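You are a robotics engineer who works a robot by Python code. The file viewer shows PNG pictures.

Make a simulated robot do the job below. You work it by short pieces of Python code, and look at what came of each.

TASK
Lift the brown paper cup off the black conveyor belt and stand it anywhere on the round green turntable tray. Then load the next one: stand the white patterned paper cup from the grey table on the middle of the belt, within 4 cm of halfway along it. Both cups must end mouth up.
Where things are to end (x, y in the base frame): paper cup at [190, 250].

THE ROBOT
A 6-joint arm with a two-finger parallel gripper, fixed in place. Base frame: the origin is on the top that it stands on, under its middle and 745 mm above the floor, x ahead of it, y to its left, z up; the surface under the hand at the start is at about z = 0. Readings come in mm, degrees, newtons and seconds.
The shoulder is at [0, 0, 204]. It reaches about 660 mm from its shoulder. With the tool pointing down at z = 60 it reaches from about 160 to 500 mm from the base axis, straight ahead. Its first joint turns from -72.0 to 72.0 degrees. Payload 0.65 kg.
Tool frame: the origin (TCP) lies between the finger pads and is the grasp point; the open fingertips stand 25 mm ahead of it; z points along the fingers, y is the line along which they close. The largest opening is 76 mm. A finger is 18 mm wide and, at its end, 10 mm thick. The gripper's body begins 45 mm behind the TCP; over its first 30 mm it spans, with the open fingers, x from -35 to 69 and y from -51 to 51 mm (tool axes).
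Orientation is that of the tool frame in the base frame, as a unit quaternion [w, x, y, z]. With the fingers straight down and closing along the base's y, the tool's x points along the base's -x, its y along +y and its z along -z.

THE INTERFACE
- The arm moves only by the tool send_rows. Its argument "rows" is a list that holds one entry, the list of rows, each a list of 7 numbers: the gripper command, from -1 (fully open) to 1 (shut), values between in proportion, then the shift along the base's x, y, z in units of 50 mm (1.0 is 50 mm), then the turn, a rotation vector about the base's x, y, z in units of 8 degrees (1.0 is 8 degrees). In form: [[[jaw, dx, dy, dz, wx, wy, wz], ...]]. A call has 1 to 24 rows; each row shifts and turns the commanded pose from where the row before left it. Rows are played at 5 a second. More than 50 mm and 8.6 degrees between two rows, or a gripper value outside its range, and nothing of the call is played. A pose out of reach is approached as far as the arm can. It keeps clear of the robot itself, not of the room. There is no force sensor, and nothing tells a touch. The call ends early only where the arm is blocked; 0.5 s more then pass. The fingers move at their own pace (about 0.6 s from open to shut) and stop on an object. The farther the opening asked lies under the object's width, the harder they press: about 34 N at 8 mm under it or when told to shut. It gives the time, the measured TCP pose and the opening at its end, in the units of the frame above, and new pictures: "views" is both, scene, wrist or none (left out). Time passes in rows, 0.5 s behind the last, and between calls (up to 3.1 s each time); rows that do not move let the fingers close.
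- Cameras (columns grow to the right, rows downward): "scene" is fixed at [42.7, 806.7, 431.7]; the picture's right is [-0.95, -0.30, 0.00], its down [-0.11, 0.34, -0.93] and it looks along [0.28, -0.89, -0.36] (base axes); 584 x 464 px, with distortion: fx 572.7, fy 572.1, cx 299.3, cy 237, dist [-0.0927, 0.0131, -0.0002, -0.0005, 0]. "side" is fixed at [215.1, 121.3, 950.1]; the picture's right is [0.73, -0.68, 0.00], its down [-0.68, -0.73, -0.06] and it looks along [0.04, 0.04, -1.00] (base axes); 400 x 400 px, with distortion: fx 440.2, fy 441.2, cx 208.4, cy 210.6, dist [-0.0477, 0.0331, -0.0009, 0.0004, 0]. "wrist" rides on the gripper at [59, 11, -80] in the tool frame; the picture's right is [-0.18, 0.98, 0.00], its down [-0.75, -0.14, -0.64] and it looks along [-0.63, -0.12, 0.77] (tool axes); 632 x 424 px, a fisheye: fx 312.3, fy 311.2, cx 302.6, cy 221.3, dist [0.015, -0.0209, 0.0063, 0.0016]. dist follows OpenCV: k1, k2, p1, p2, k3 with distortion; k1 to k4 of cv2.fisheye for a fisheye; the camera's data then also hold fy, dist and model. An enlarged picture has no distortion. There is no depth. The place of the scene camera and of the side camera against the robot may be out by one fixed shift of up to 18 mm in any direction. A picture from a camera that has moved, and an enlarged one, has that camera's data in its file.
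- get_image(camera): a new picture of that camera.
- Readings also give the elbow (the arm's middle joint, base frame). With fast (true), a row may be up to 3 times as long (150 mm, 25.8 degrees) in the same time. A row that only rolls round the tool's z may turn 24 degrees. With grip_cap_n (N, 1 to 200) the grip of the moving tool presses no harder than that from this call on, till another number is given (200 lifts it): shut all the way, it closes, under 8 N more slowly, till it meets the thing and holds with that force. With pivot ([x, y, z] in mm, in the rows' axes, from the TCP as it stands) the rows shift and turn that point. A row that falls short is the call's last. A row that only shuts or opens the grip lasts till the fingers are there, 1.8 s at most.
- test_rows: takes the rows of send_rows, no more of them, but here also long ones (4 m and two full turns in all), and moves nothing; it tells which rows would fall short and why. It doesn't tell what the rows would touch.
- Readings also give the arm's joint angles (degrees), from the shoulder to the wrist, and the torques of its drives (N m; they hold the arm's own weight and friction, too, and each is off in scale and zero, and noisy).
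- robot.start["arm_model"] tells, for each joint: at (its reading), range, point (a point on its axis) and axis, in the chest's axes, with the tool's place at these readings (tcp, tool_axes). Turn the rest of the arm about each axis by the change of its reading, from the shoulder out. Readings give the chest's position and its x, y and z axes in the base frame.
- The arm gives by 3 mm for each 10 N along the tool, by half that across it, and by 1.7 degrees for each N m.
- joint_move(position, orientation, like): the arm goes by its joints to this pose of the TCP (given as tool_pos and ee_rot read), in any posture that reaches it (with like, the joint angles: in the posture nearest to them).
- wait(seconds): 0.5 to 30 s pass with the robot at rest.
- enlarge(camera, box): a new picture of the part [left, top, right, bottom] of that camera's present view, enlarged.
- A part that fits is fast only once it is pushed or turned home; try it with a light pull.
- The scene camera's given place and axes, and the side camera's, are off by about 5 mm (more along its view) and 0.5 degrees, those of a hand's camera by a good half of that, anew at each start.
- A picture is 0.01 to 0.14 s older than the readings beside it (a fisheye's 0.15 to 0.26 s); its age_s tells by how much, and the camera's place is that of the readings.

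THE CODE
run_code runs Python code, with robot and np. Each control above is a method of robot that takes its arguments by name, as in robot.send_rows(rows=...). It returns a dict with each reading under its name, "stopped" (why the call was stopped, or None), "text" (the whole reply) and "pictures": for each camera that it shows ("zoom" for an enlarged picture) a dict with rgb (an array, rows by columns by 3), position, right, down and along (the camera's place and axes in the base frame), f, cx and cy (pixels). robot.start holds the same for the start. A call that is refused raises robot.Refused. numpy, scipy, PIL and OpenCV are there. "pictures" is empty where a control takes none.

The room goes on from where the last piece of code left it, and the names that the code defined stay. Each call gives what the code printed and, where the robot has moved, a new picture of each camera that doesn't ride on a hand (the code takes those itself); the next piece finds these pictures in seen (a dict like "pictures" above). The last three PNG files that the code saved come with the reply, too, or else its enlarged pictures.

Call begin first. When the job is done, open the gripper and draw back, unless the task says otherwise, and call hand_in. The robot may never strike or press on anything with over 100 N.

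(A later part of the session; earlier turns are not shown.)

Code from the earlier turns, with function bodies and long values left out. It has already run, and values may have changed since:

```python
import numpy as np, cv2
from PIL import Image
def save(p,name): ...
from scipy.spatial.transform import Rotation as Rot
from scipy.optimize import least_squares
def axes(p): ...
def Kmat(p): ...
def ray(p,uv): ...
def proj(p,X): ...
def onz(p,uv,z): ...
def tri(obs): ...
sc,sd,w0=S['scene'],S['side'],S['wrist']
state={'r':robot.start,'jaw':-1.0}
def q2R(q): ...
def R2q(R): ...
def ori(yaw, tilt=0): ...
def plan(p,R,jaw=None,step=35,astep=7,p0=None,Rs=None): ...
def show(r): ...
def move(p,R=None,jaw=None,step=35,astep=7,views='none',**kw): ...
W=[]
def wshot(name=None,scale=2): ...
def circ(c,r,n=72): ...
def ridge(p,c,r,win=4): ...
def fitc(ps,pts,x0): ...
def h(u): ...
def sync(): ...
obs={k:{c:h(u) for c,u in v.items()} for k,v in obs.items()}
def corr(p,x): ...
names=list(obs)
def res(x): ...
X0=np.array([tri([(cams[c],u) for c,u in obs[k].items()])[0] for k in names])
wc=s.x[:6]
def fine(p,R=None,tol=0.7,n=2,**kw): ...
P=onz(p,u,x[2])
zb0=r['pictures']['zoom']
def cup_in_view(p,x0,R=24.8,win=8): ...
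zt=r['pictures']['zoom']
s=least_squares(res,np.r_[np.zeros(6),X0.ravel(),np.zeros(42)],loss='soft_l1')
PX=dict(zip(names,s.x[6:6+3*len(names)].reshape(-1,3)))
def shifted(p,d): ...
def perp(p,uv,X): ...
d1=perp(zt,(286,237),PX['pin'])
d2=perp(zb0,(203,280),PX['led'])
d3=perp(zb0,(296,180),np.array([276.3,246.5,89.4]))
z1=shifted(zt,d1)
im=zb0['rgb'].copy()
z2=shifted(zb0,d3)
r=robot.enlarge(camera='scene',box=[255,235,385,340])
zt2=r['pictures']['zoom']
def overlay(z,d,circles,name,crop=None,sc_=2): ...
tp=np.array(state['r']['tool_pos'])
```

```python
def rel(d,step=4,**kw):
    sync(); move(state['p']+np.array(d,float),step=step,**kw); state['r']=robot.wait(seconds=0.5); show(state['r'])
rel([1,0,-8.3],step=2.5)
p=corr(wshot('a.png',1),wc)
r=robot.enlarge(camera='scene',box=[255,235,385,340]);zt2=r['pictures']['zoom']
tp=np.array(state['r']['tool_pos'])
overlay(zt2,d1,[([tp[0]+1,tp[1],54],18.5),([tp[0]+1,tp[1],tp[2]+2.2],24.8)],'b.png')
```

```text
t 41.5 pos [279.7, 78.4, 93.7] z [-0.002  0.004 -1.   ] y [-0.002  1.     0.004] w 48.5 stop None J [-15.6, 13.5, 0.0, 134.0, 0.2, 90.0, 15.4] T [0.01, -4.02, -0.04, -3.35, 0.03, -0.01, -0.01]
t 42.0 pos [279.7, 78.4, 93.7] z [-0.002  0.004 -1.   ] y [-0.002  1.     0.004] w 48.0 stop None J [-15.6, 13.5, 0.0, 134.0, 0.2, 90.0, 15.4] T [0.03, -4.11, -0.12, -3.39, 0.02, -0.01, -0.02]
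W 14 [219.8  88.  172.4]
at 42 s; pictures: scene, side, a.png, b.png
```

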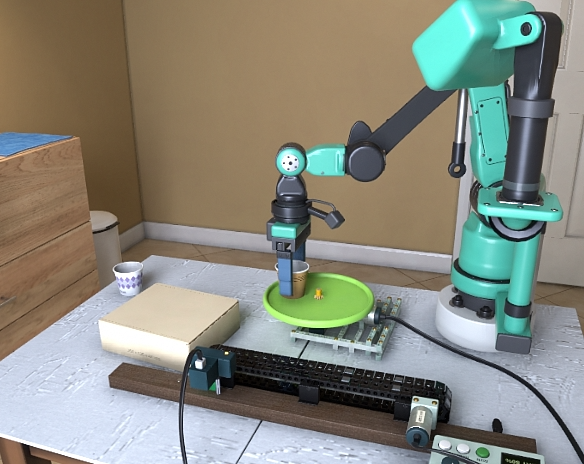

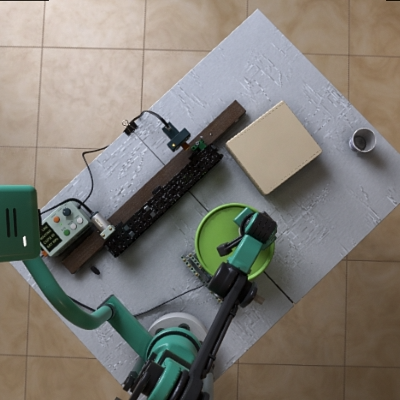

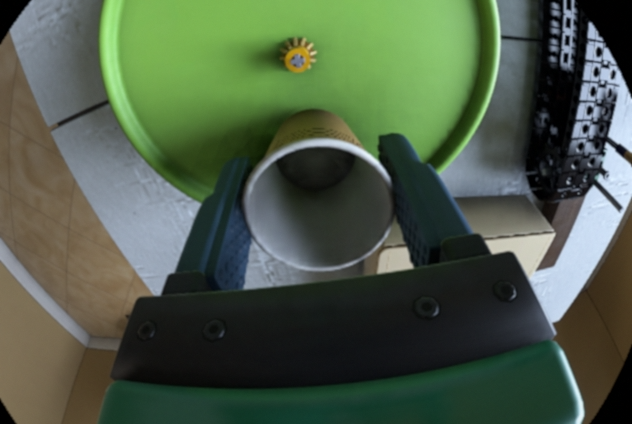

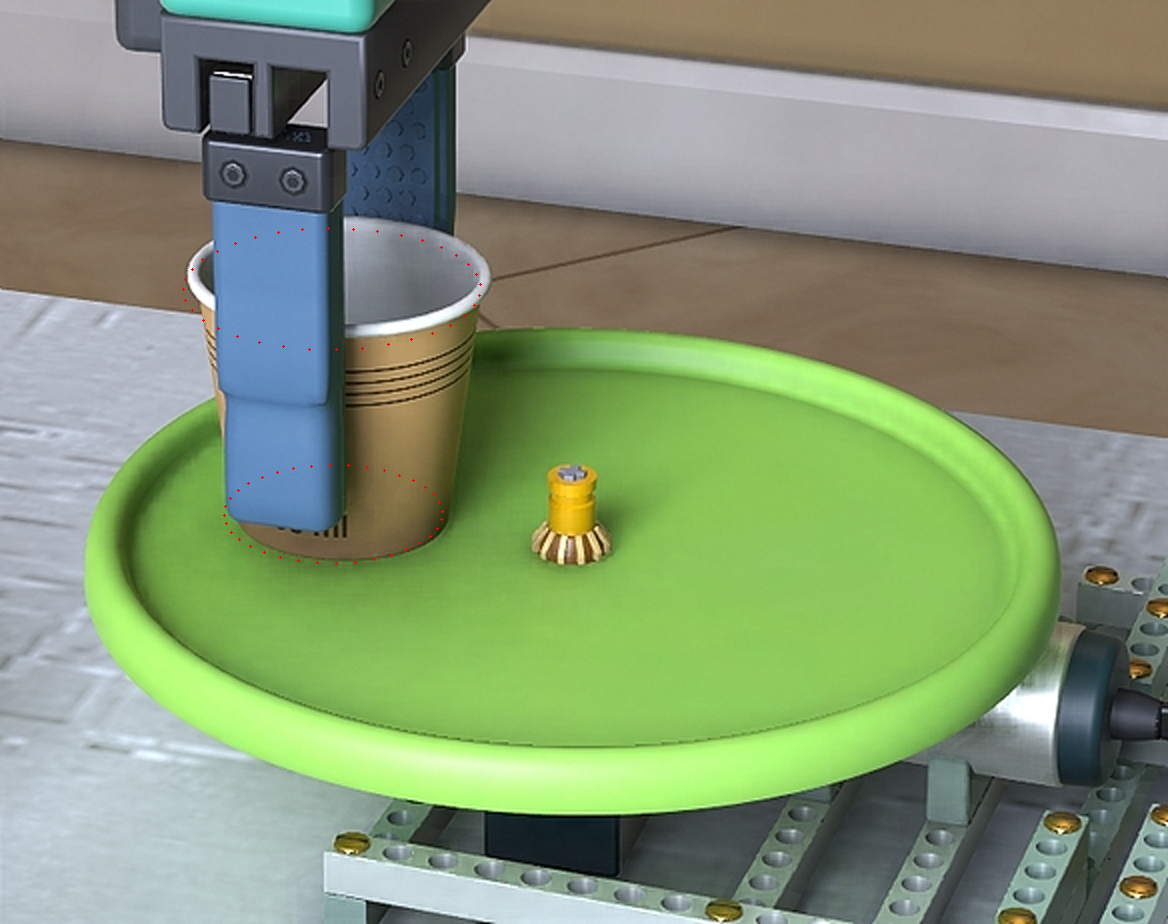

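```python
r=robot.send_rows(rows=[[[-0.5,0,0,0,0,0,0],[-0.7,0,0,0,0,0,0],[-1,0,0,0,0,0,0],[-1,0,0,0,0,0,0]]]); show(r); state['jaw']=-1.0; state['r']=r
assert r['gripper_width']>68
rel([0,0,90],step=20)
p=corr(wshot('a.png',1),wc)
print(cup_in_view(p,[280,78.5,98]))
r=robot.enlarge(camera='scene',box=[255,235,385,340]);save(r['pictures']['zoom'],'b.png')
r=robot.enlarge(camera='side',box=[30,190,120,280]);save(r['pictures']['zoom'],'c.png')
```

```text
t 43.6 pos [279.9, 78.5, 93.7] z [-0.01 -0.   -1.  ] y [-0.004  1.     0.   ] w 76.0 stop None J [-15.6, 13.9, 0.0, 133.9, 0.2, 90.6, 15.4] T [0.01, -4.33, -0.03, -3.52, 0.0, 0.0, -0.02]
t 45.0 pos [280.6, 79.2, 182.7] z [-0.01 -0.   -1.  ] y [-0.004  1.     0.   ] w 76.0 stop None J [-15.6, 0.4, 0.0, 105.9, 0.2, 90.6, 15.4] T [-0.5, -3.34, -0.03, -4.55, 0.02, 0.0, 0.02]
t 45.5 pos [280.7, 79.5, 182.5] z [-0.01   0.002 -1.   ] y [-0.004  1.     0.002] w 76.0 stop None J [-15.7, 0.4, 0.0, 105.9, 0.2, 90.5, 15.5] T [0.02, -3.7, 0.0, -4.19, 0.02, 0.03, -0.03]
W 15 [223.5  89.8 263. ]
(array([282.5,  78.9,  95.1]), 72, 0.42)
at 46 s; pictures: scene, side, a.png, b.png, c.png
```

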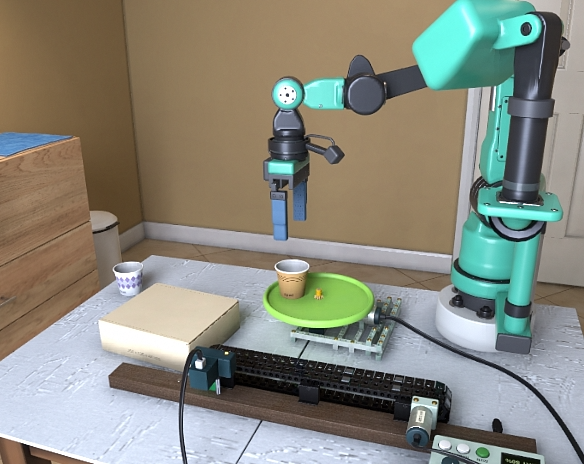

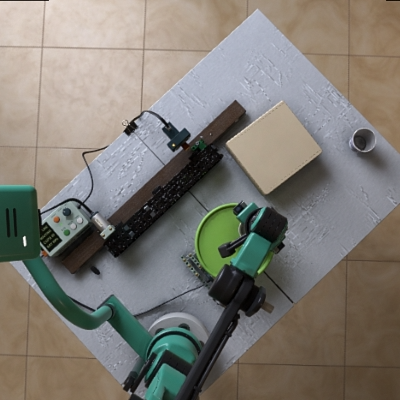

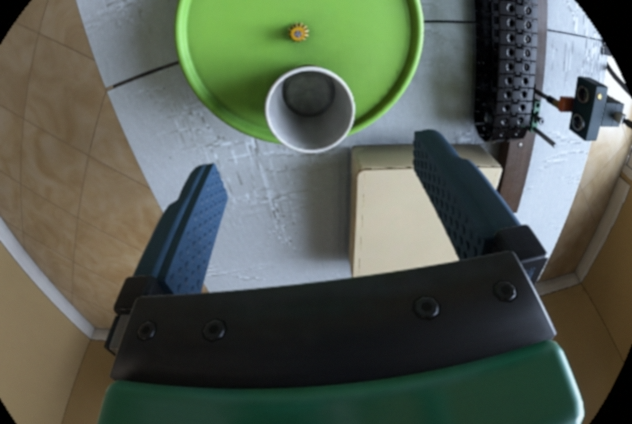

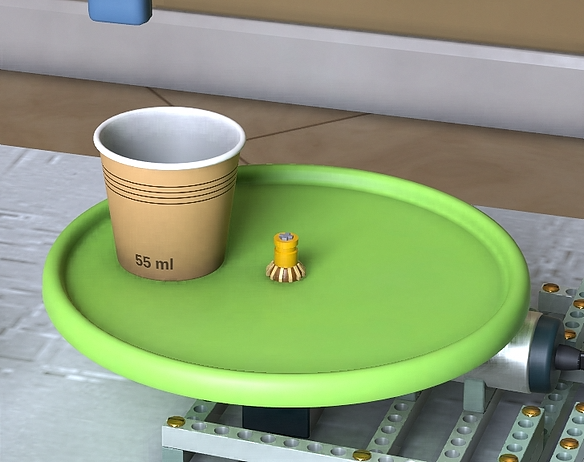

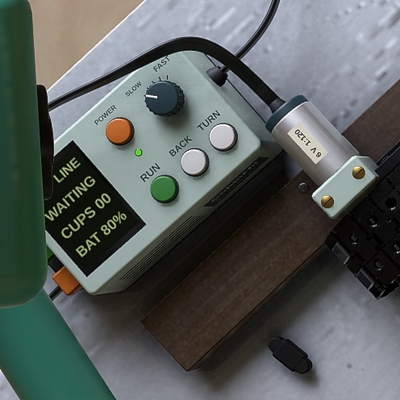

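```python
sync()
def chain(wps):
    rows=[]; p0=state['p']; Rs=state['R']
    for p,R in wps:
        d=np.array(p,float)-p0; w=(R*Rs.inv()).as_rotvec(degrees=True)
        rows.append([state['jaw']]+list(map(float,d/50))+list(map(float,w/8))); p0=np.array(p,float); Rs=R
    return rows
for t in (30,34,38,42,46):
    R=ori(4.7,t); a=R.apply([0,0,1]); g=np.array([587,48.7,38])
    print(t,robot.test_rows(rows=[chain([([480,40,190],R),(g-70*a,R),(g,R),(g+[0,0,60],R),([480,40,200],R),([300,250,200],ori(40,t)),([190,245,160],ori(52,t)),([190,245,86],ori(52,t))])])['text'])
```

```text
30 would fall short: row 3, 4 (row 3: joint 2 at its end (1 is at the shoulder); short by 13.0 mm and 0.0 degrees; another posture of the arm reaches the last pose)
34 every row is in reach
38 every row is in reach
42 every row is in reach
46 every row is in reach
at 46 s; pictures: scene, side
```

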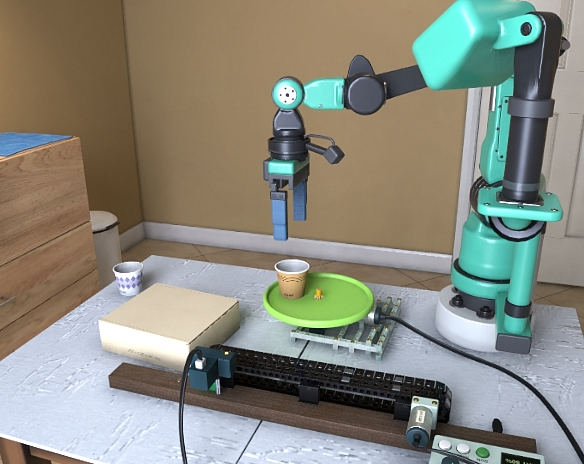

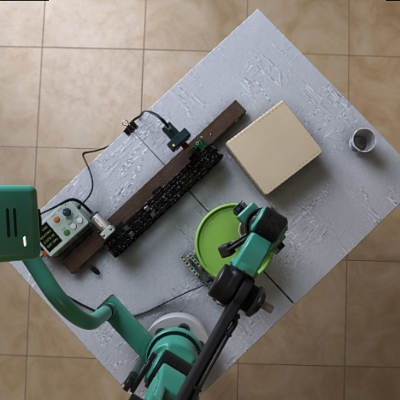

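```python
Rg=ori(4.7,38); a=Rg.apply([0,0,1]); g=np.array([587,48.7,38])
sync(); move([330,60,200],ori(4.7,5)); move([490,40,190],Rg); move(g-100*a+[0,0,10],Rg,step=20); state['r']=robot.wait(seconds=0.5); show(state['r'])
p=corr(wshot('a.png',2),wc); iw=len(W)-1
print(cup_in_view(p,[586.7,48.7,42],win=5))
```

```text
t 46.4 pos [327.8, 60.1, 203.7] z [ 0.088  0.005 -0.996] y [-0.078  0.997 -0.001] w 76.0 stop None J [-10.8, 6.3, 0.0, 99.8, -0.7, 84.9, 6.4] T [0.58, -3.88, -0.04, -4.2, -0.09, -0.12, -0.07]
t 47.9 pos [490.1, 38.4, 192.3] z [ 0.615  0.047 -0.787] y [-0.078  0.997 -0.001] w 76.0 stop None J [-4.7, 29.0, 0.0, 106.4, -0.3, 51.9, 0.3] T [-0.44, -6.52, -0.03, -4.79, -0.09, -0.37, 0.03]
t 49.1 pos [525.5, 44.7, 128.5] z [ 0.615  0.047 -0.787] y [-0.078  0.997 -0.001] w 76.0 stop None J [-5.0, 45.9, 0.0, 114.8, -0.5, 51.9, 0.8] T [-0.26, -7.47, -0.02, -4.37, -0.03, -0.35, 0.02]
t 49.6 pos [525.4, 44.8, 128.7] z [ 0.615  0.047 -0.787] y [-0.078  0.997 -0.001] w 76.0 stop None J [-5.0, 45.9, 0.0, 114.8, -0.5, 51.9, 0.8] T [0.07, -7.75, -0.02, -4.52, -0.01, -0.33, -0.03]
W 16 [428.9  47.4 153.3]
(array([586.9,  47.8,  43.4]), 68, 0.31)
at 50 s; pictures: scene, side, a.png
```

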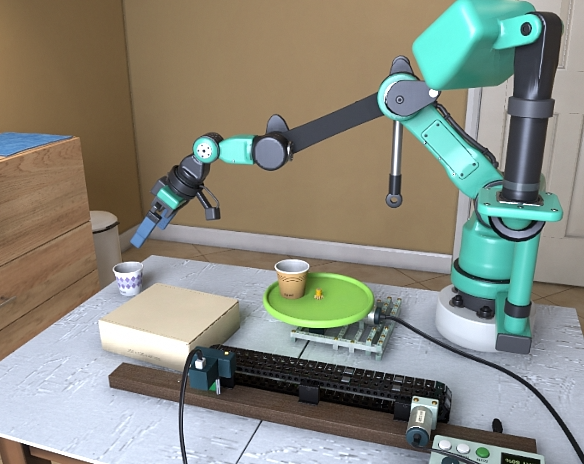

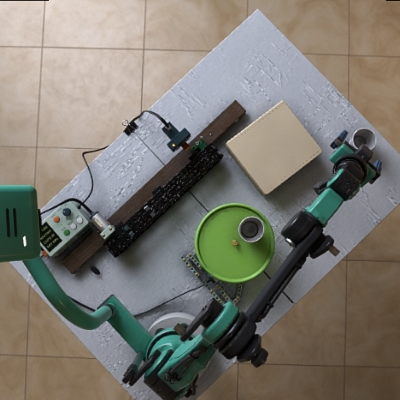

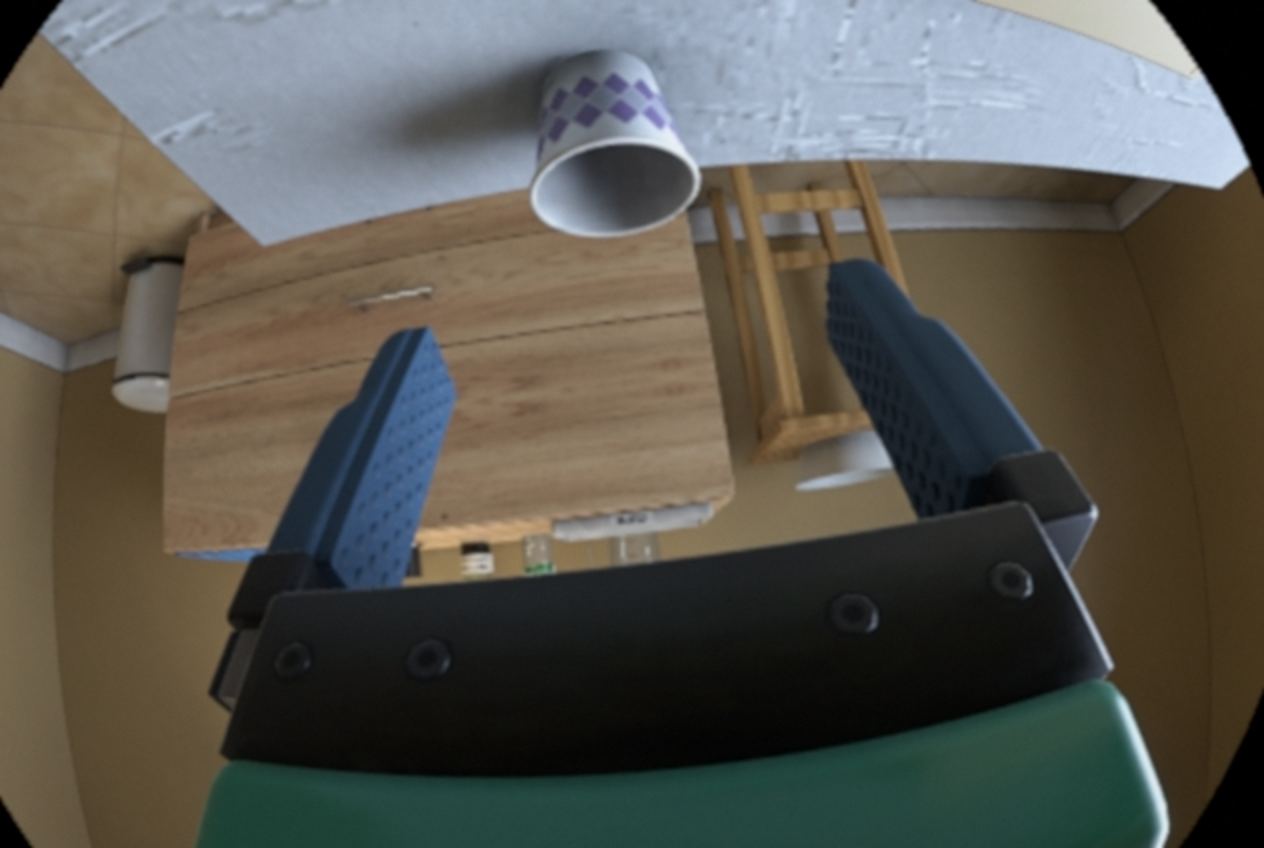

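```python
g=np.array([587,48,40.]); sync(); move(g-42*a,Rg,step=15); state['r']=robot.wait(seconds=0.5); show(state['r'])
p=corr(wshot('a.png',2),wc)
print(cup_in_view(p,[586.9,47.8,43.4],win=5))
ps=[corr(W[i],wc) for i in (6,iw,len(W)-1)]; pts=[ridge(q,[586.9,48,43],24.8,win=4) for q in ps]
print(fitc(ps,pts,[586.9,48,43,24.8]))
r=robot.enlarge(camera='scene',box=[80,190,240,330]);save(r['pictures']['zoom'],'b.png')
```

```text
t 51.0 pos [561.0, 43.0, 74.6] z [ 0.615  0.047 -0.787] y [-0.078  0.997 -0.001] w 76.0 stop None J [-4.4, 63.8, 0.0, 115.6, -0.1, 51.9, 0.0] T [-0.01, -8.99, -0.04, -4.45, -0.02, -0.33, -0.01]
t 51.5 pos [561.0, 43.0, 74.5] z [ 0.615  0.047 -0.787] y [-0.078  0.997 -0.001] w 76.0 stop None J [-4.4, 63.8, 0.0, 115.6, -0.1, 51.9, 0.0] T [0.0, -8.67, -0.05, -4.44, 0.0, -0.33, -0.02]
W 17 [463.4  46.5  99.9]
(array([437.6,  41.3, 100.2]), 3, 0.0)
(array([587.56653931,  48.36458832,  42.92603785,  24.98548924]), np.float64(0.4798315864922344))
at 51 s; pictures: scene, side, a.png, b.png
```

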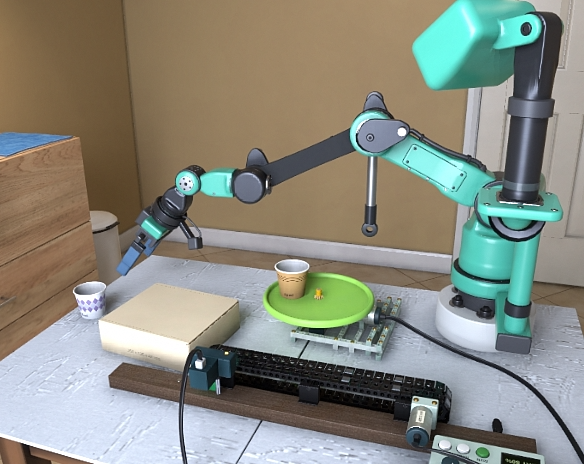

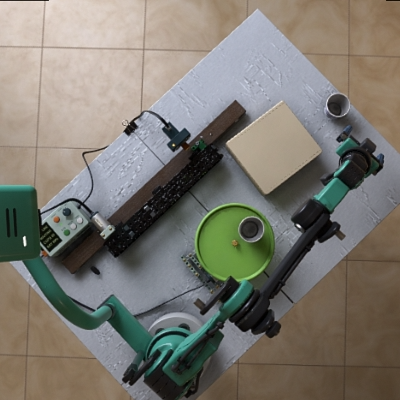

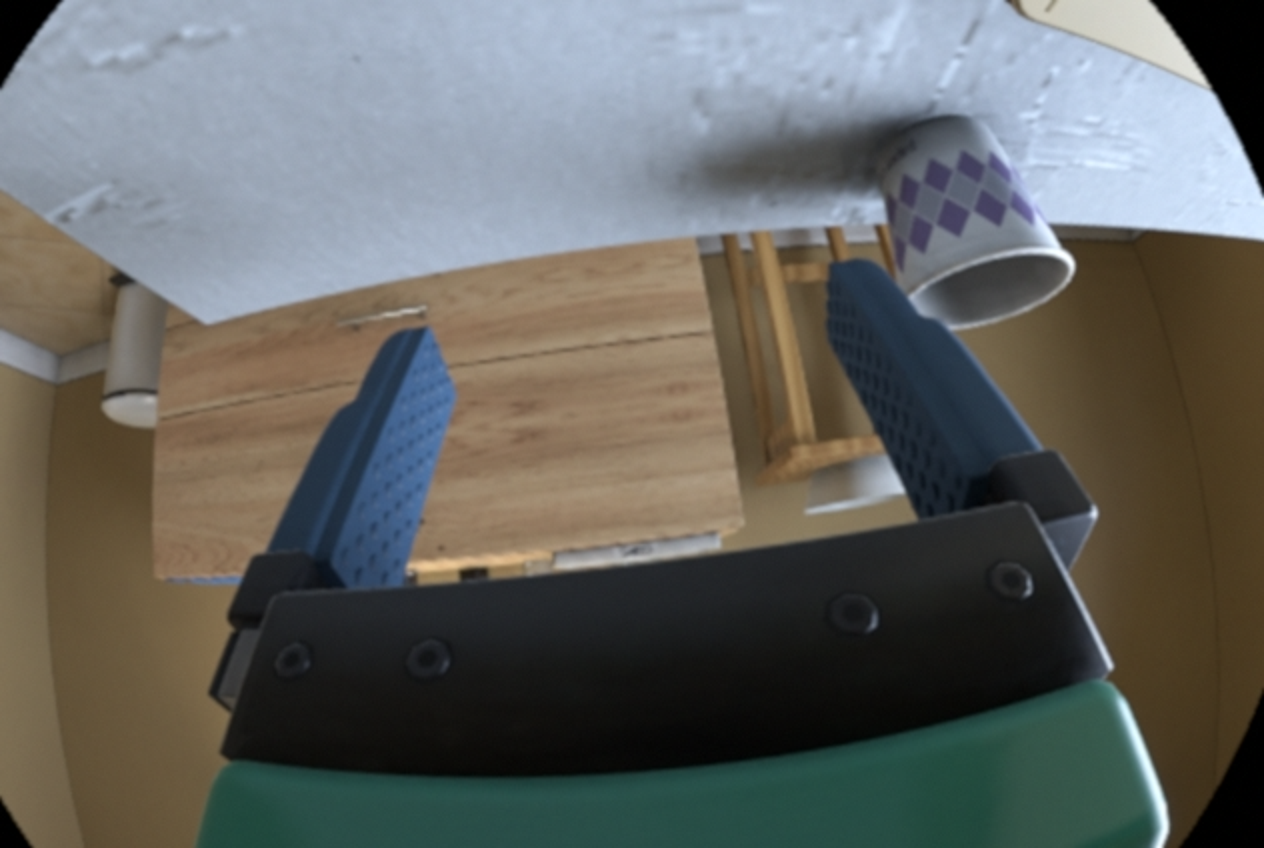

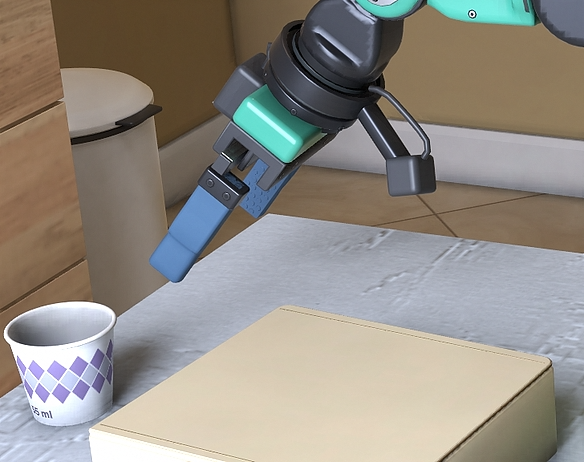

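```python
print('side',onz(shifted(seen['side'],np.array([-5,4,7.])),(338,104),43))
sync(); move([525,45,135],Rg,step=20)
r=robot.wait(seconds=2); state['r']=r
p1=corr(wshot(),wc)
sync(); move([530,120,135],ori(13,38),step=20); state['r']=robot.wait(seconds=1)
p=corr(wshot('a.png',2),wc)
r=robot.enlarge(camera='scene',box=[50,230,210,370]);save(r['pictures']['zoom'],'b.png')
r=robot.enlarge(camera='side',box=[220,50,380,210]);save(r['pictures']['zoom'],'c.png')
```

```text
side [600.06230197 140.1633156   43.        ]
t 52.7 pos [522.0, 46.4, 132.8] z [ 0.615  0.051 -0.787] y [-0.086  0.996 -0.002] w 76.0 stop None J [-5.2, 44.8, 0.0, 114.4, -0.3, 51.9, 0.3] T [0.31, -7.17, -0.07, -4.45, 0.02, -0.33, -0.05]
W 18 [426.2  48.9 156.8]
t 55.8 pos [531.1, 121.2, 135.4] z [ 0.599  0.14  -0.789] y [-0.224  0.975  0.003] w 76.0 stop None J [-12.7, 50.4, 0.0, 108.9, 0.3, 52.1, -0.2] T [0.19, -8.39, 0.0, -4.41, 0.04, -0.4, -0.03]
W 19 [435.2 108.3 161. ]
at 57 s; pictures: scene, side, a.png, b.png, c.png
```

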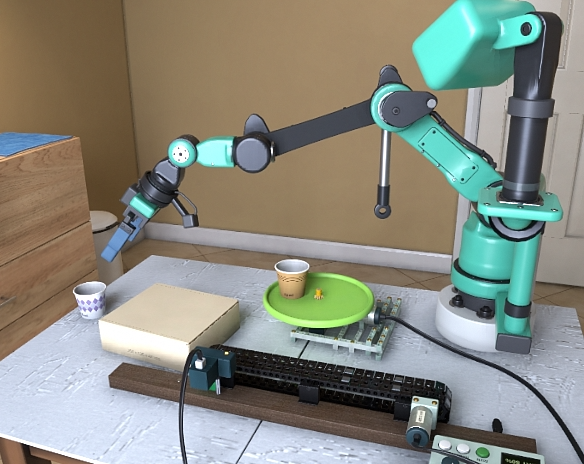

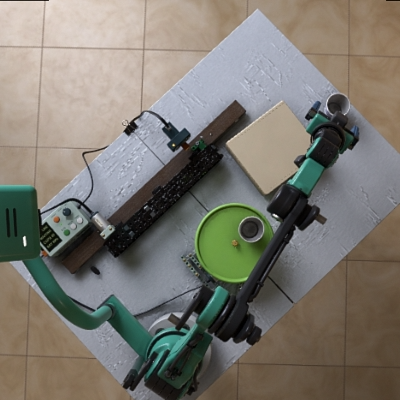

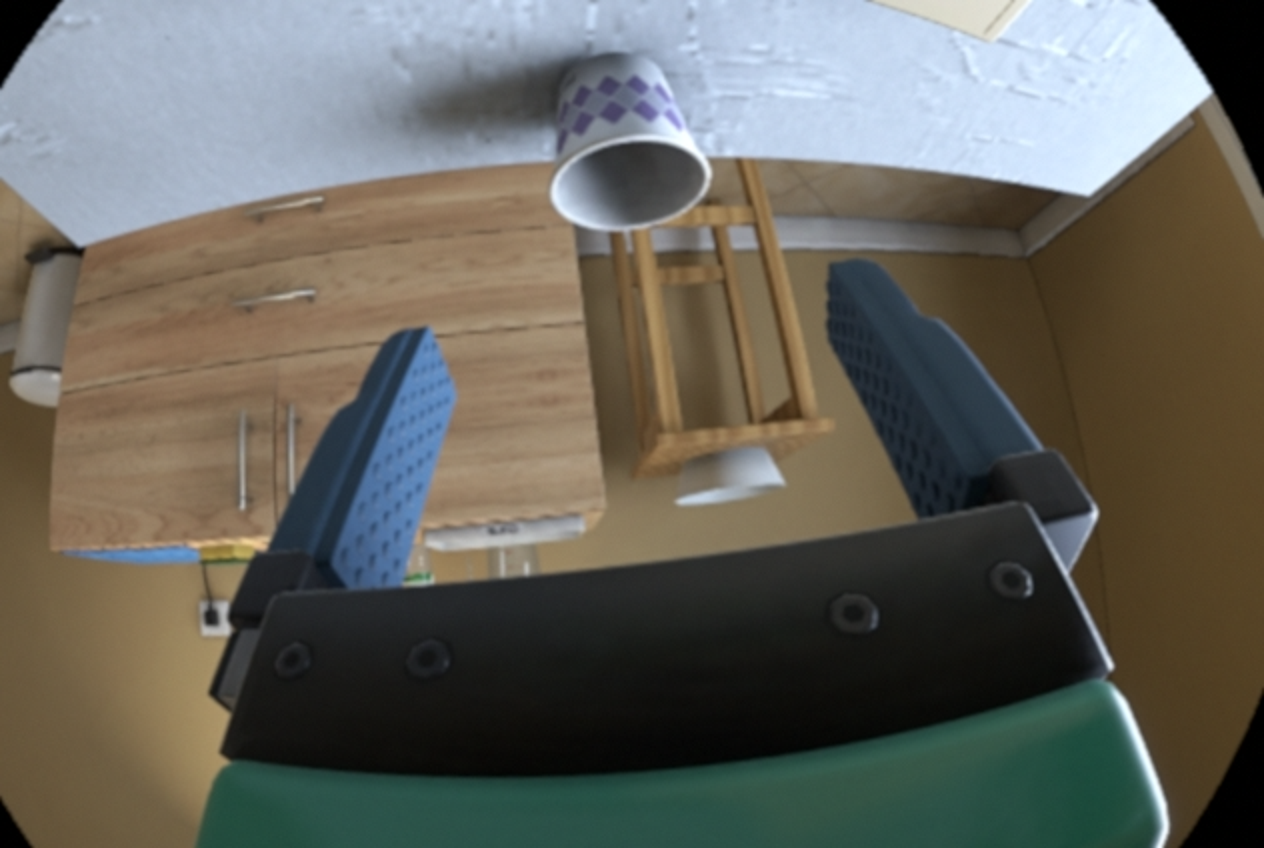

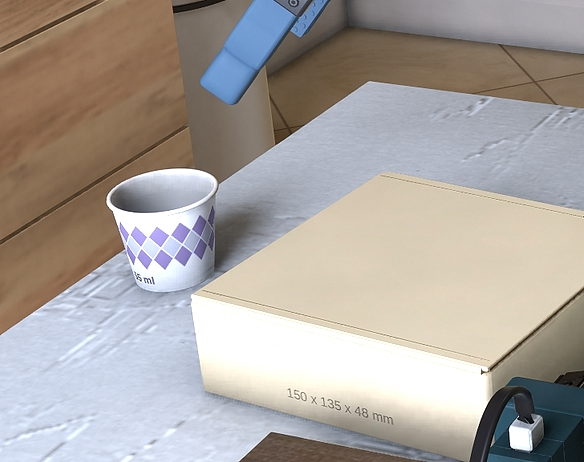

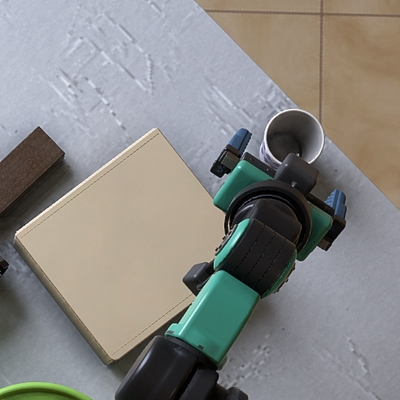

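```python
c0=onz(p,h((631,181)),43); print(c0)
c1=cup_in_view(p,c0,R=24.9,win=5); print(c1)
print(cup_in_view(p1,c1[0],R=24.9,win=5))
ps=[p1,p,corr(W[17],wc)]; pts=[ridge(q,c1[0],24.9,win=3) for q in ps]; print([len(u) for u in pts]); print(fitc(ps[:2],pts[:2],np.r_[c1[0],24.9]))
wcup=np.array(c1[0]); az=np.degrees(np.arctan2(wcup[1],wcup[0])); print(az,np.hypot(*wcup[:2]))
sync()
for t in (38,40,42,44,46,48,50):
  for dz,back in((-3,0),(5,4),(10,8)):
    R=ori(az,t); a=R.apply([0,0,1]); g=wcup+[0,0,dz]-back*np.array([np.cos(np.radians(az)),np.sin(np.radians(az)),0])
    cam=g+R.apply([59,6,-80])
    print(t,dz,back,cam.round(),robot.test_rows(rows=[chain([(g-60*a,R),(g,R)])])['text'][:110])
```

```text
[595.27059576 138.4990101   43.        ]
(array([599.2, 139.3,  42.4]), 69, 0.24)
(array([598.6, 140.2,  42.1]), 67, 0.39)
[61, 68, 25]
(array([597.91497281, 139.19315816,  43.06465608,  24.76482882]), np.float64(0.4891095824785634))
13.087462749944127 615.1789414471208
38 -3 0 [505. 123.  66.] would fall short: row 2 (row 2: joint 2 at its end (1 is at the shoulder); short by 29.0 mm and 0.0 degrees; n
38 5 4 [501. 123.  74.] would fall short: row 2 (row 2: joint 2 at its end (1 is at the shoulder); short by 21.0 mm and 0.0 degrees; n
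38 10 8 [497. 122.  79.] would fall short: row 2 (row 2: joint 2 at its end (1 is at the shoulder); short by 16.0 mm and 0.0 degrees; n
40 -3 0 [504. 123.  63.] would fall short: row 2 (row 2: joint 2 at its end (1 is at the shoulder); short by 23.0 mm and 0.0 degrees; n
40 5 4 [500. 122.  71.] would fall short: row 2 (row 2: joint 2 at its end (1 is at the shoulder); short by 15.0 mm and 0.0 degrees; n
40 10 8 [496. 121.  76.] would fall short: row 2 (row 2: joint 2 at its end (1 is at the shoulder); short by 11.0 mm and 0.0 degrees; n
42 -3 0 [503. 123.  59.] would fall short: row 2 (row 2: joint 2 at its end (1 is at the shoulder); short by 18.0 mm and 0.0 degrees; n
42 5 4 [499. 122.  67.] would fall short: row 2 (row 2: joint 2 at its end (1 is at the shoulder); short by 11.0 mm and 0.0 degrees; n
42 10 8 [495. 121.  72.] would fall short: row 2 (row 2: joint 2 at its end (1 is at the shoulder); short by 6.0 mm and 0.0 degrees; no
44 -3 0 [502. 123.  56.] would fall short: row 2 (row 2: joint 2 at its end (1 is at the shoulder); short by 14.0 mm and 0.0 degrees; n
44 5 4 [498. 122.  64.] would fall short: row 2 (row 2: joint 2 at its end (1 is at the shoulder); short by 7.0 mm and 0.0 degrees; no
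44 10 8 [495. 121.  69.] every row is in reach
46 -3 0 [502. 123.  53.] would fall short: row 2 (row 2: joint 2 at its end (1 is at the shoulder); short by 11.0 mm and 0.0 degrees; n
46 5 4 [498. 122.  61.] would fall short: row 2 (row 2: joint 2 at its end (1 is at the shoulder); short by 4.0 mm and 0.0 degrees; no
46 10 8 [494. 121.  66.] every row is in reach
48 -3 0 [501. 123.  49.] would fall short: row 2 (row 2: joint 2 at its end (1 is at the shoulder); short by 8.0 mm and 0.0 degrees; no
48 5 4 [498. 122.  57.] every row is in reach
48 10 8 [494. 121.  62.] every row is in reach
50 -3 0 [501. 123.  46.] would fall short: row 2 (row 2: joint 2 at its end (1 is at the shoulder); short by 6.0 mm and 0.0 degrees; no
50 5 4 [497. 122.  54.] every row is in reach
50 10 8 [493. 121.  59.] every row is in reach
at 57 s; pictures: scene, side
```

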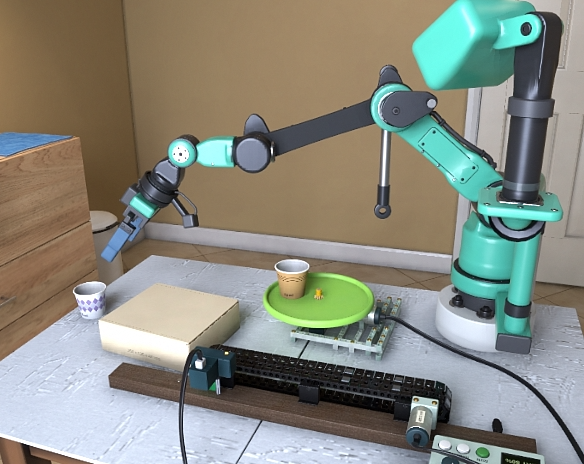

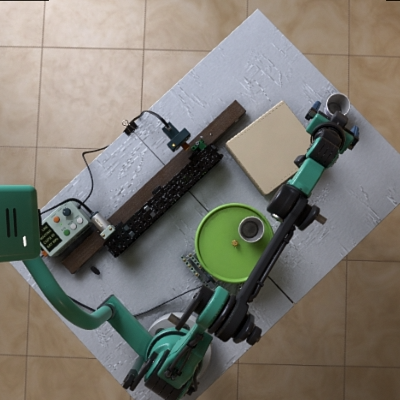

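```python
r=robot.enlarge(camera='side',box=[140,200,320,380]);save(r['pictures']['zoom'],'a.png'); za=r['pictures']['zoom']
r=robot.enlarge(camera='scene',box=[240,50,500,330]);save(r['pictures']['zoom'],'b.png'); zb=r['pictures']['zoom']
r=robot.enlarge(camera='scene',box=[90,130,230,270]);save(r['pictures']['zoom'],'c.png'); zc=r['pictures']['zoom']
print(state['r']['elbow'],state['r']['joint angles'])
print(tri([(shifted(sc,d1),(370,230)),(shifted(sd,np.array([-5,4,7.])),(199,305))]))
```

```text
[151.6, 36.0, 330.1] [-12.7, 50.3, 0.0, 109.0, 0.4, 52.0, -0.3]
(array([142.2,  53.2, 164.5]), [29.6, 29.6])
at 57 s; pictures: a.png, b.png, c.png
```

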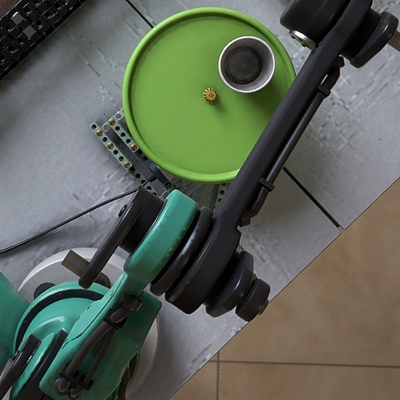

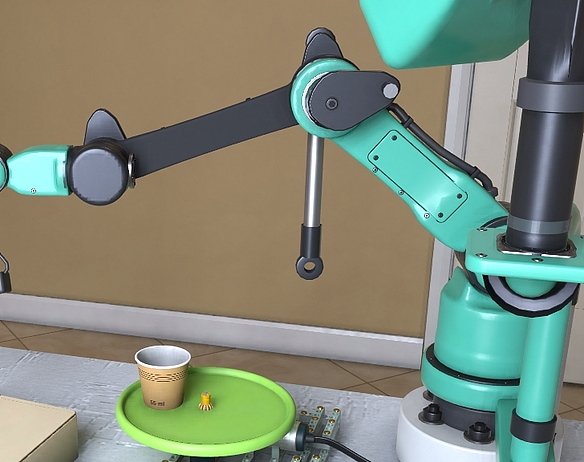

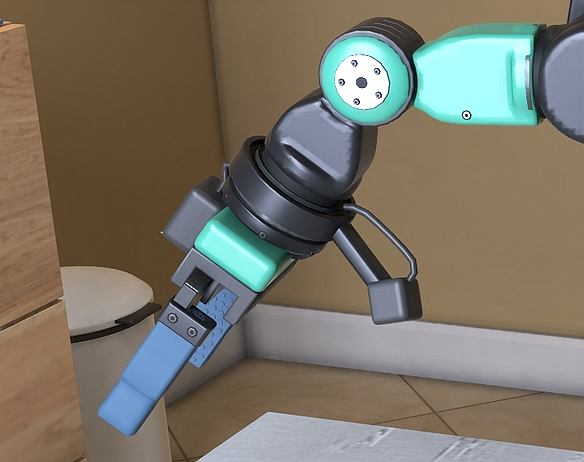

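```python
def onplane(p,uv,azd,off):
    n=np.array([-np.sin(np.radians(azd)),np.cos(np.radians(azd)),0]); d=ray(p,uv); return p['position']+d*((off-p['position']@n)/(d@n))
scs=shifted(sc,d1)
for off in (-30,-50,-70):
    print(off,'J2 50.3',onplane(shifted(zb,d1),(310,280),12.7,off).round(),'J2 63.8',onplane(scs,(370,237),4.4,off).round(),'J2 45.9',onplane(scs,(393,207),5,off).round())
for j in (50.3,63.8,45.9,80): print(j,'elbow r,z',200*np.sin(np.radians(j)),203.7+200*np.cos(np.radians(j)))
zcs=shifted(zc,d1); cam=corr(W[19],wc)['position']; print('cam',cam,proj(zcs,cam),proj(zcs,cam-[0,0,10]),proj(zcs,state['r']['tool_pos']))
Rg=ori(az,46); a=Rg.apply([0,0,1]); wcup=np.array([598.3,139.4,43.0]); g=wcup-15*a
print(g,g+Rg.apply([59,6,-80]))
print(robot.test_rows(rows=[chain([(g-50*a+[0,0,15],Rg),(g,Rg),(g+3*a,Rg),(g+[0,0,30],Rg),(g+[-30,-7,100],Rg),([480,130,200],Rg),([300,250,200],ori(40,46)),([182,236,160],ori(52,46)),([182,236,98],ori(52,46))])])['text'])
```

```text
-30 J2 50.3 [162.   6. 160.] J2 63.8 [184. -16. 121.] J2 45.9 [151. -17. 172.]
-50 J2 50.3 [165. -14. 153.] J2 63.8 [187. -36. 113.] J2 45.9 [154. -37. 166.]
-70 J2 50.3 [168. -34. 146.] J2 63.8 [191. -56. 106.] J2 45.9 [157. -57. 160.]
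50.3 elbow r,z 153.87991100937901 331.45356350311954
63.8 elbow r,z 179.45167393486568 292.00117055834903
45.9 elbow r,z 143.62525955263777 342.8825593184629
80 elbow r,z 196.9615506024416 238.42963553338606
cam [434.95079207 103.23936697 161.28333174] [[378.59027235 298.77821109]] [[380.17118731 319.76527454]] [[176.68245291 342.85271135]]
[587.79016995 136.95671007  53.41987556] [490.4588293  120.48945022  66.55149697]
every row is in reach
at 57 s; pictures: scene, side
```

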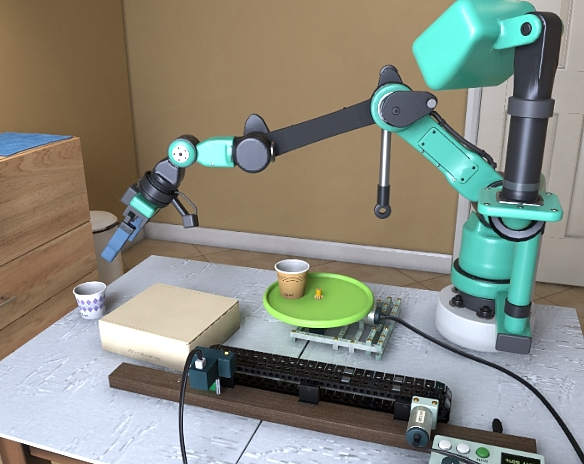

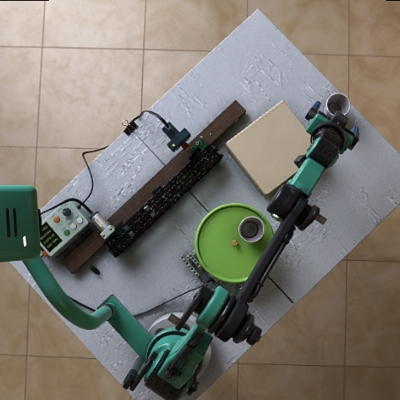

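```python
rA=robot.wait(seconds=0.5); state['r']=rA
zA=robot.enlarge(camera='scene',box=[340,50,480,230])['pictures']['zoom']; save(zA,'a.png')
sync(); p0=state['p'].copy(); Rs=state['R']
for k in (1,2,3):
    Z=Rot.from_euler('z',-10*k,degrees=True); move(Z.apply(p0),Z*Rs)
rB=robot.wait(seconds=1); state['r']=rB
zB=robot.enlarge(camera='scene',box=[340,50,480,230])['pictures']['zoom']; save(zB,'b.png')
print(rA['joint angles'],rB['joint angles'])
```

```text
t 58.3 pos [546.0, 26.5, 136.8] z [ 0.612  0.041 -0.79 ] y [-0.056  0.998  0.008] w 76.0 stop None J [-2.5, 50.9, 0.0, 108.1, 1.0, 52.1, -0.9] T [-0.43, -8.2, -0.08, -4.53, -0.08, -0.37, 0.03]
t 59.4 pos [541.7, -70.4, 136.1] z [ 0.612 -0.063 -0.788] y [0.117 0.993 0.011] w 76.0 stop None J [7.7, 50.7, 0.0, 108.4, 1.3, 52.0, -1.2] T [0.14, -7.73, -0.06, -4.69, -0.05, -0.34, -0.03]
t 60.4 pos [522.3, -164.7, 135.5] z [ 0.593 -0.175 -0.786] y [0.291 0.957 0.007] w 76.0 stop None J [17.6, 51.3, 0.0, 108.3, 0.8, 51.8, -0.8] T [0.25, -7.72, 0.01, -4.5, 0.03, -0.37, -0.05]
[-12.7, 50.3, 0.0, 109.0, 0.4, 52.0, -0.3] [17.5, 51.3, 0.0, 108.3, 0.7, 51.8, -0.8]
at 61 s; pictures: scene, side, a.png, b.png
```

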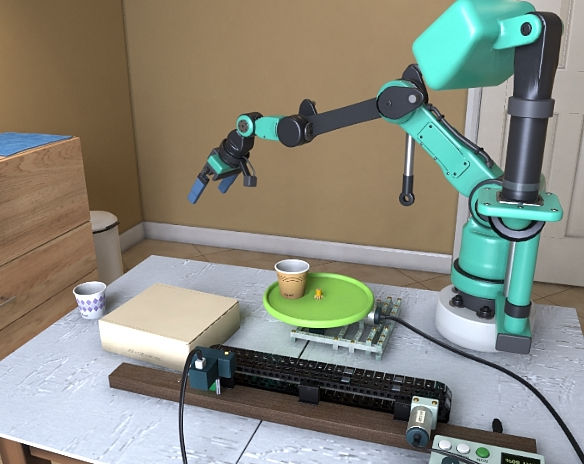

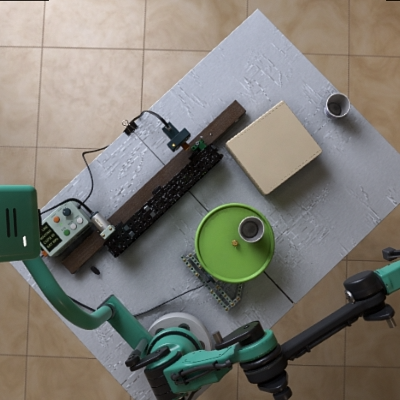

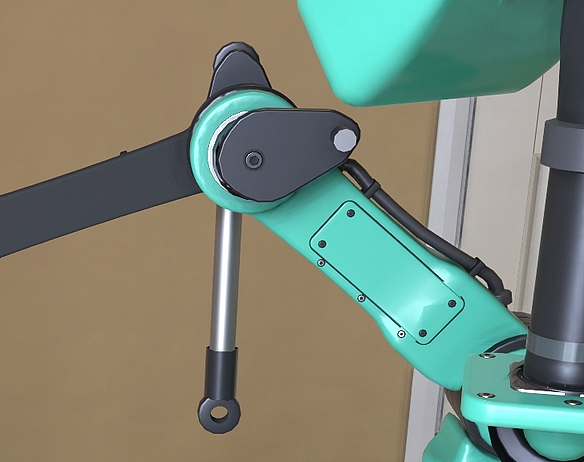

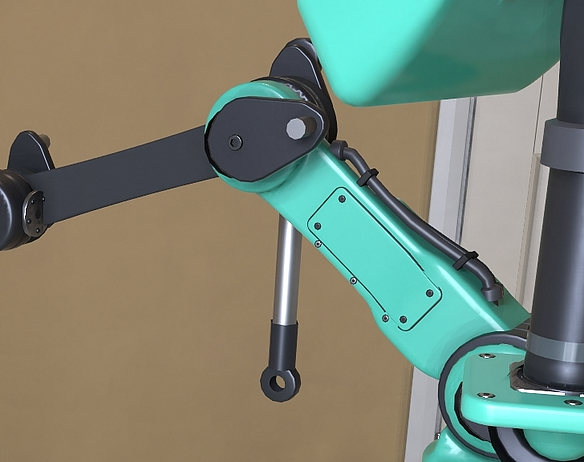

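```python
def elb(j): return np.array([200*np.sin(np.radians(j)),0,203.7+200*np.cos(np.radians(j))])
def rr(x,pa,pb):
    o=[]
    for z,rd,u in ((zA,rA,pa),(zB,rB,pb)):
        J=rd['joint angles']; X=Rot.from_euler('z',-J[0],degrees=True).apply(elb(J[1])+x)
        o+=list(proj(shifted(z,d1),X)[0]-u)
    return o
s=least_squares(rr,[8,-50,-170],args=((219,412),(280,382))); print('eye',s.x,np.round(s.fun,1)); eye=s.x
s=least_squares(rr,[0,50,0],args=((254,159),(235,143))); print('elbow hub',s.x,np.round(s.fun,1))
s=least_squares(rr,[0,-50,40],args=((235,62),(300,56))); print('rod top',s.x,np.round(s.fun,1))
# tray outline
pp=corr(W[5],wc)
for z in (56,60):
    Q=onz(pp,[h(u) for u in [(319,260),(530,63),(739,260),(540,449)]],z); print(z,np.linalg.norm(Q[:,:2]-[238.6,78.4],axis=1))
for j2 in (76,80,83):
    X=Rot.from_euler('z',az,degrees=True).apply(elb(j2)+eye); print(j2,X.round(),'dist to tray centre',np.linalg.norm(X[:2]-[238.6,78.4]).round())
```

```text
eye [   5.39741635  -45.67787623 -163.42978537] [-0.   0.3  0.1 -0.4]
elbow hub [ 1.08206313 46.03211918 -1.94385677] [-0.   1.   0.1 -1.1]
rod top [  7.1227005  -45.44262334  37.31169858] [ 0.  -0.2 -0.   0.2]
56 [81.22388656 82.7866582  81.59933332 82.14208208]
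60 [79.50665649 83.19432842 80.91612402 78.69738268]
76 [205.   1.  89.] dist to tray centre 85.0
80 [207.   1.  75.] dist to tray centre 83.0
83 [209.   2.  65.] dist to tray centre 82.0
at 61 s; pictures: none, as the robot has not moved
```

```python
YAW=az+8; Rg=ori(YAW,46); a=Rg.apply([0,0,1]); g=wcup-Rg.apply([-2,0,17]); print(g)
sync(); print(robot.test_rows(rows=[chain([([535,0,150],ori(5,42)),(g-45*a+[0,0,35],Rg),(g-30*a,Rg),(g,Rg),(g+3*a,Rg)])])['text'])
move([535,0,150],ori(5,42)); move(g-45*a+[0,0,35],Rg,step=25)
sync(); move(g-35*a+[0,0,5],Rg,step=10); state['r']=robot.wait(seconds=1); show(state['r'])
p=corr(wshot('a.png',2),wc)
print(cup_in_view(p,wcup,R=24.9,win=5))
r=robot.enlarge(camera='scene',box=[60,220,220,350]);save(r['pictures']['zoom'],'b.png')
r=robot.enlarge(camera='scene',box=[260,200,420,340]);save(r['pictures']['zoom'],'c.png')
```

```text
[585.59387924 134.50031005  53.3705127 ]
every row is in reach
t 62.8 pos [534.6, 2.4, 148.2] z [ 0.667  0.056 -0.743] y [-0.088  0.996 -0.004] w 76.0 stop None J [0.9, 43.9, 0.0, 112.3, 5.2, 48.3, -8.2] T [0.53, -7.19, 0.02, -4.8, 0.14, -0.31, -0.07]
t 64.3 pos [553.4, 124.7, 118.2] z [ 0.672  0.254 -0.696] y [-0.354  0.935 -0.001] w 76.0 stop None J [-10.7, 56.6, 0.0, 113.5, 10.3, 45.0, -14.5] T [0.15, -8.64, -0.02, -4.57, 0.18, -0.4, -0.06]
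t 65.6 pos [563.4, 125.1, 86.3] z [ 0.669  0.261 -0.696] y [-0.365  0.931 -0.001] w 76.0 stop None J [-10.4, 64.4, 0.0, 116.7, 11.1, 45.2, -15.6] T [0.05, -8.27, -0.07, -4.58, 0.07, -0.35, -0.01]
t 66.6 pos [563.4, 125.1, 86.2] z [ 0.669  0.261 -0.696] y [-0.365  0.931 -0.001] w 76.0 stop None J [-10.4, 64.4, 0.0, 116.7, 11.1, 45.2, -15.6] T [0.01, -8.67, -0.12, -4.5, 0.1, -0.37, -0.02]
W 20 [466.2  99.1  96.2]
(array([598.4, 139.3,  43.3]), 67, 0.32)
at 67 s; pictures: scene, side, a.png, b.png, c.png
```

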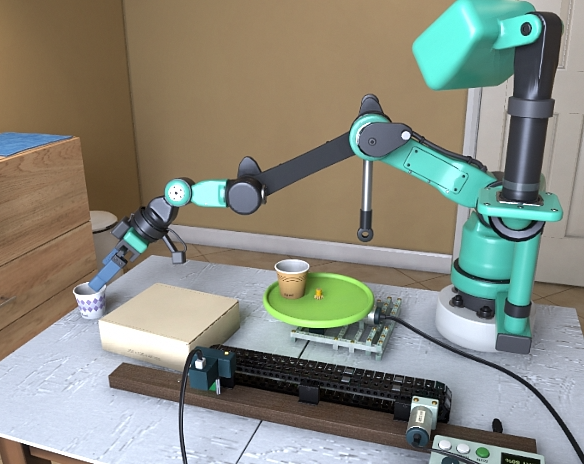

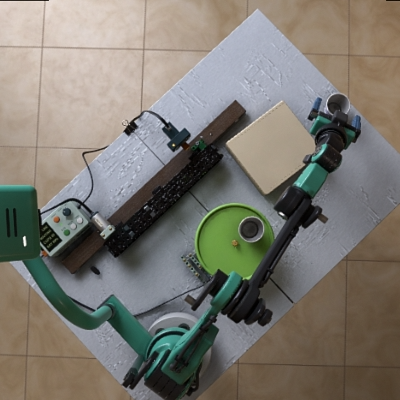

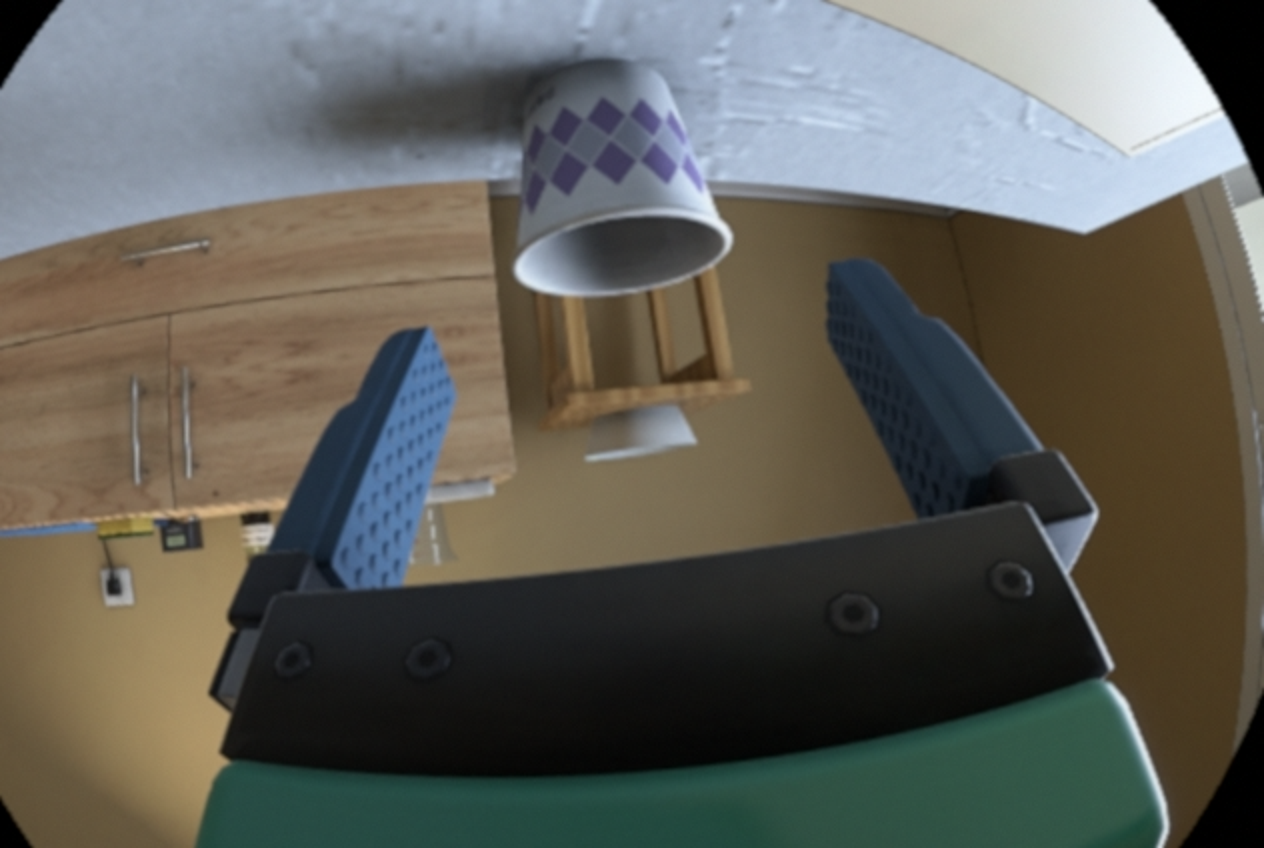

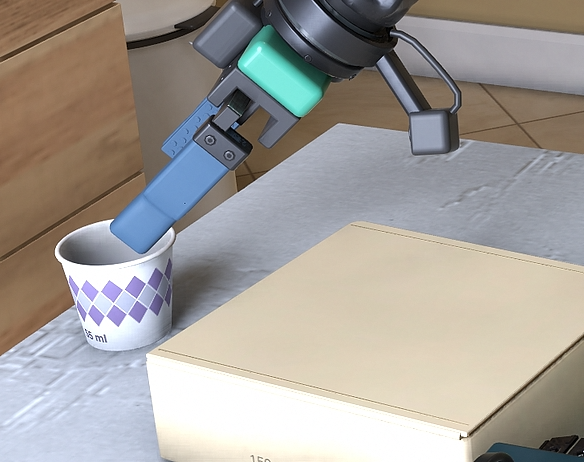

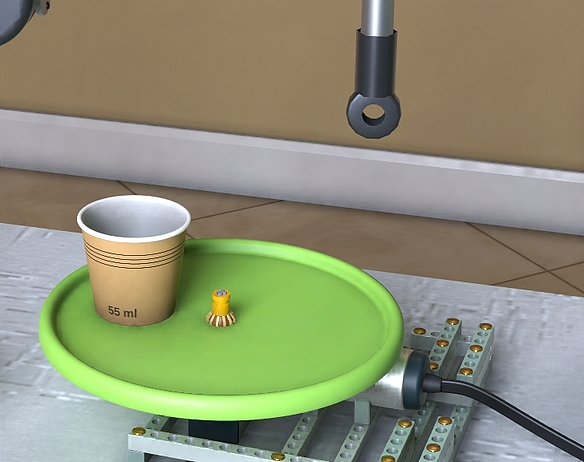

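```python
def look_far():
    p=corr(wshot('a.png',2),wc)
    c=cup_in_view(p,wcup,R=24.9,win=5); r=state['r']; Rt=q2R(r['ee_rot'])
    print(c,'in tool',Rt.inv().apply(c[0]-np.array(r['tool_pos'])).round(1))
    z=robot.enlarge(camera='scene',box=[60,220,220,350])['pictures']['zoom'];save(z,'b.png')
    z2=robot.enlarge(camera='scene',box=[260,200,420,340])['pictures']['zoom'];save(z2,'c.png')
    J=r['joint angles']; X=Rot.from_euler('z',-J[0],degrees=True).apply(elb(J[1])+eye); print('eye',X.round(),np.linalg.norm(X[:2]-[238.6,78.4]).round(),proj(shifted(z2,d1),X).round())
    return p
sync(); move(g-10*a,Rg,step=6); state['r']=robot.wait(seconds=1); show(state['r']); p=look_far()
```

```text
t 68.2 pos [579.2, 131.6, 58.1] z [ 0.669  0.261 -0.696] y [-0.365  0.931 -0.001] w 76.0 stop None J [-10.7, 75.5, 0.0, 113.8, 10.8, 45.1, -15.1] T [0.04, -8.88, -0.06, -4.83, 0.1, -0.38, -0.02]
t 69.2 pos [579.2, 131.5, 58.2] z [ 0.669  0.261 -0.696] y [-0.365  0.931 -0.001] w 76.0 stop None J [-10.7, 75.5, 0.0, 113.9, 10.8, 45.1, -15.1] T [0.1, -9.01, -0.15, -4.61, 0.09, -0.37, -0.03]
W 21 [481.2 105.6  69.3]
(array([596.9, 140.3,  43.9]), 60, 0.53) in tool [-3.4  1.8 24.1]
eye [204.  -8.  90.] 93.0 [[341. 183.]]
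at 69 s; pictures: scene, side, a.png, b.png, c.png
```

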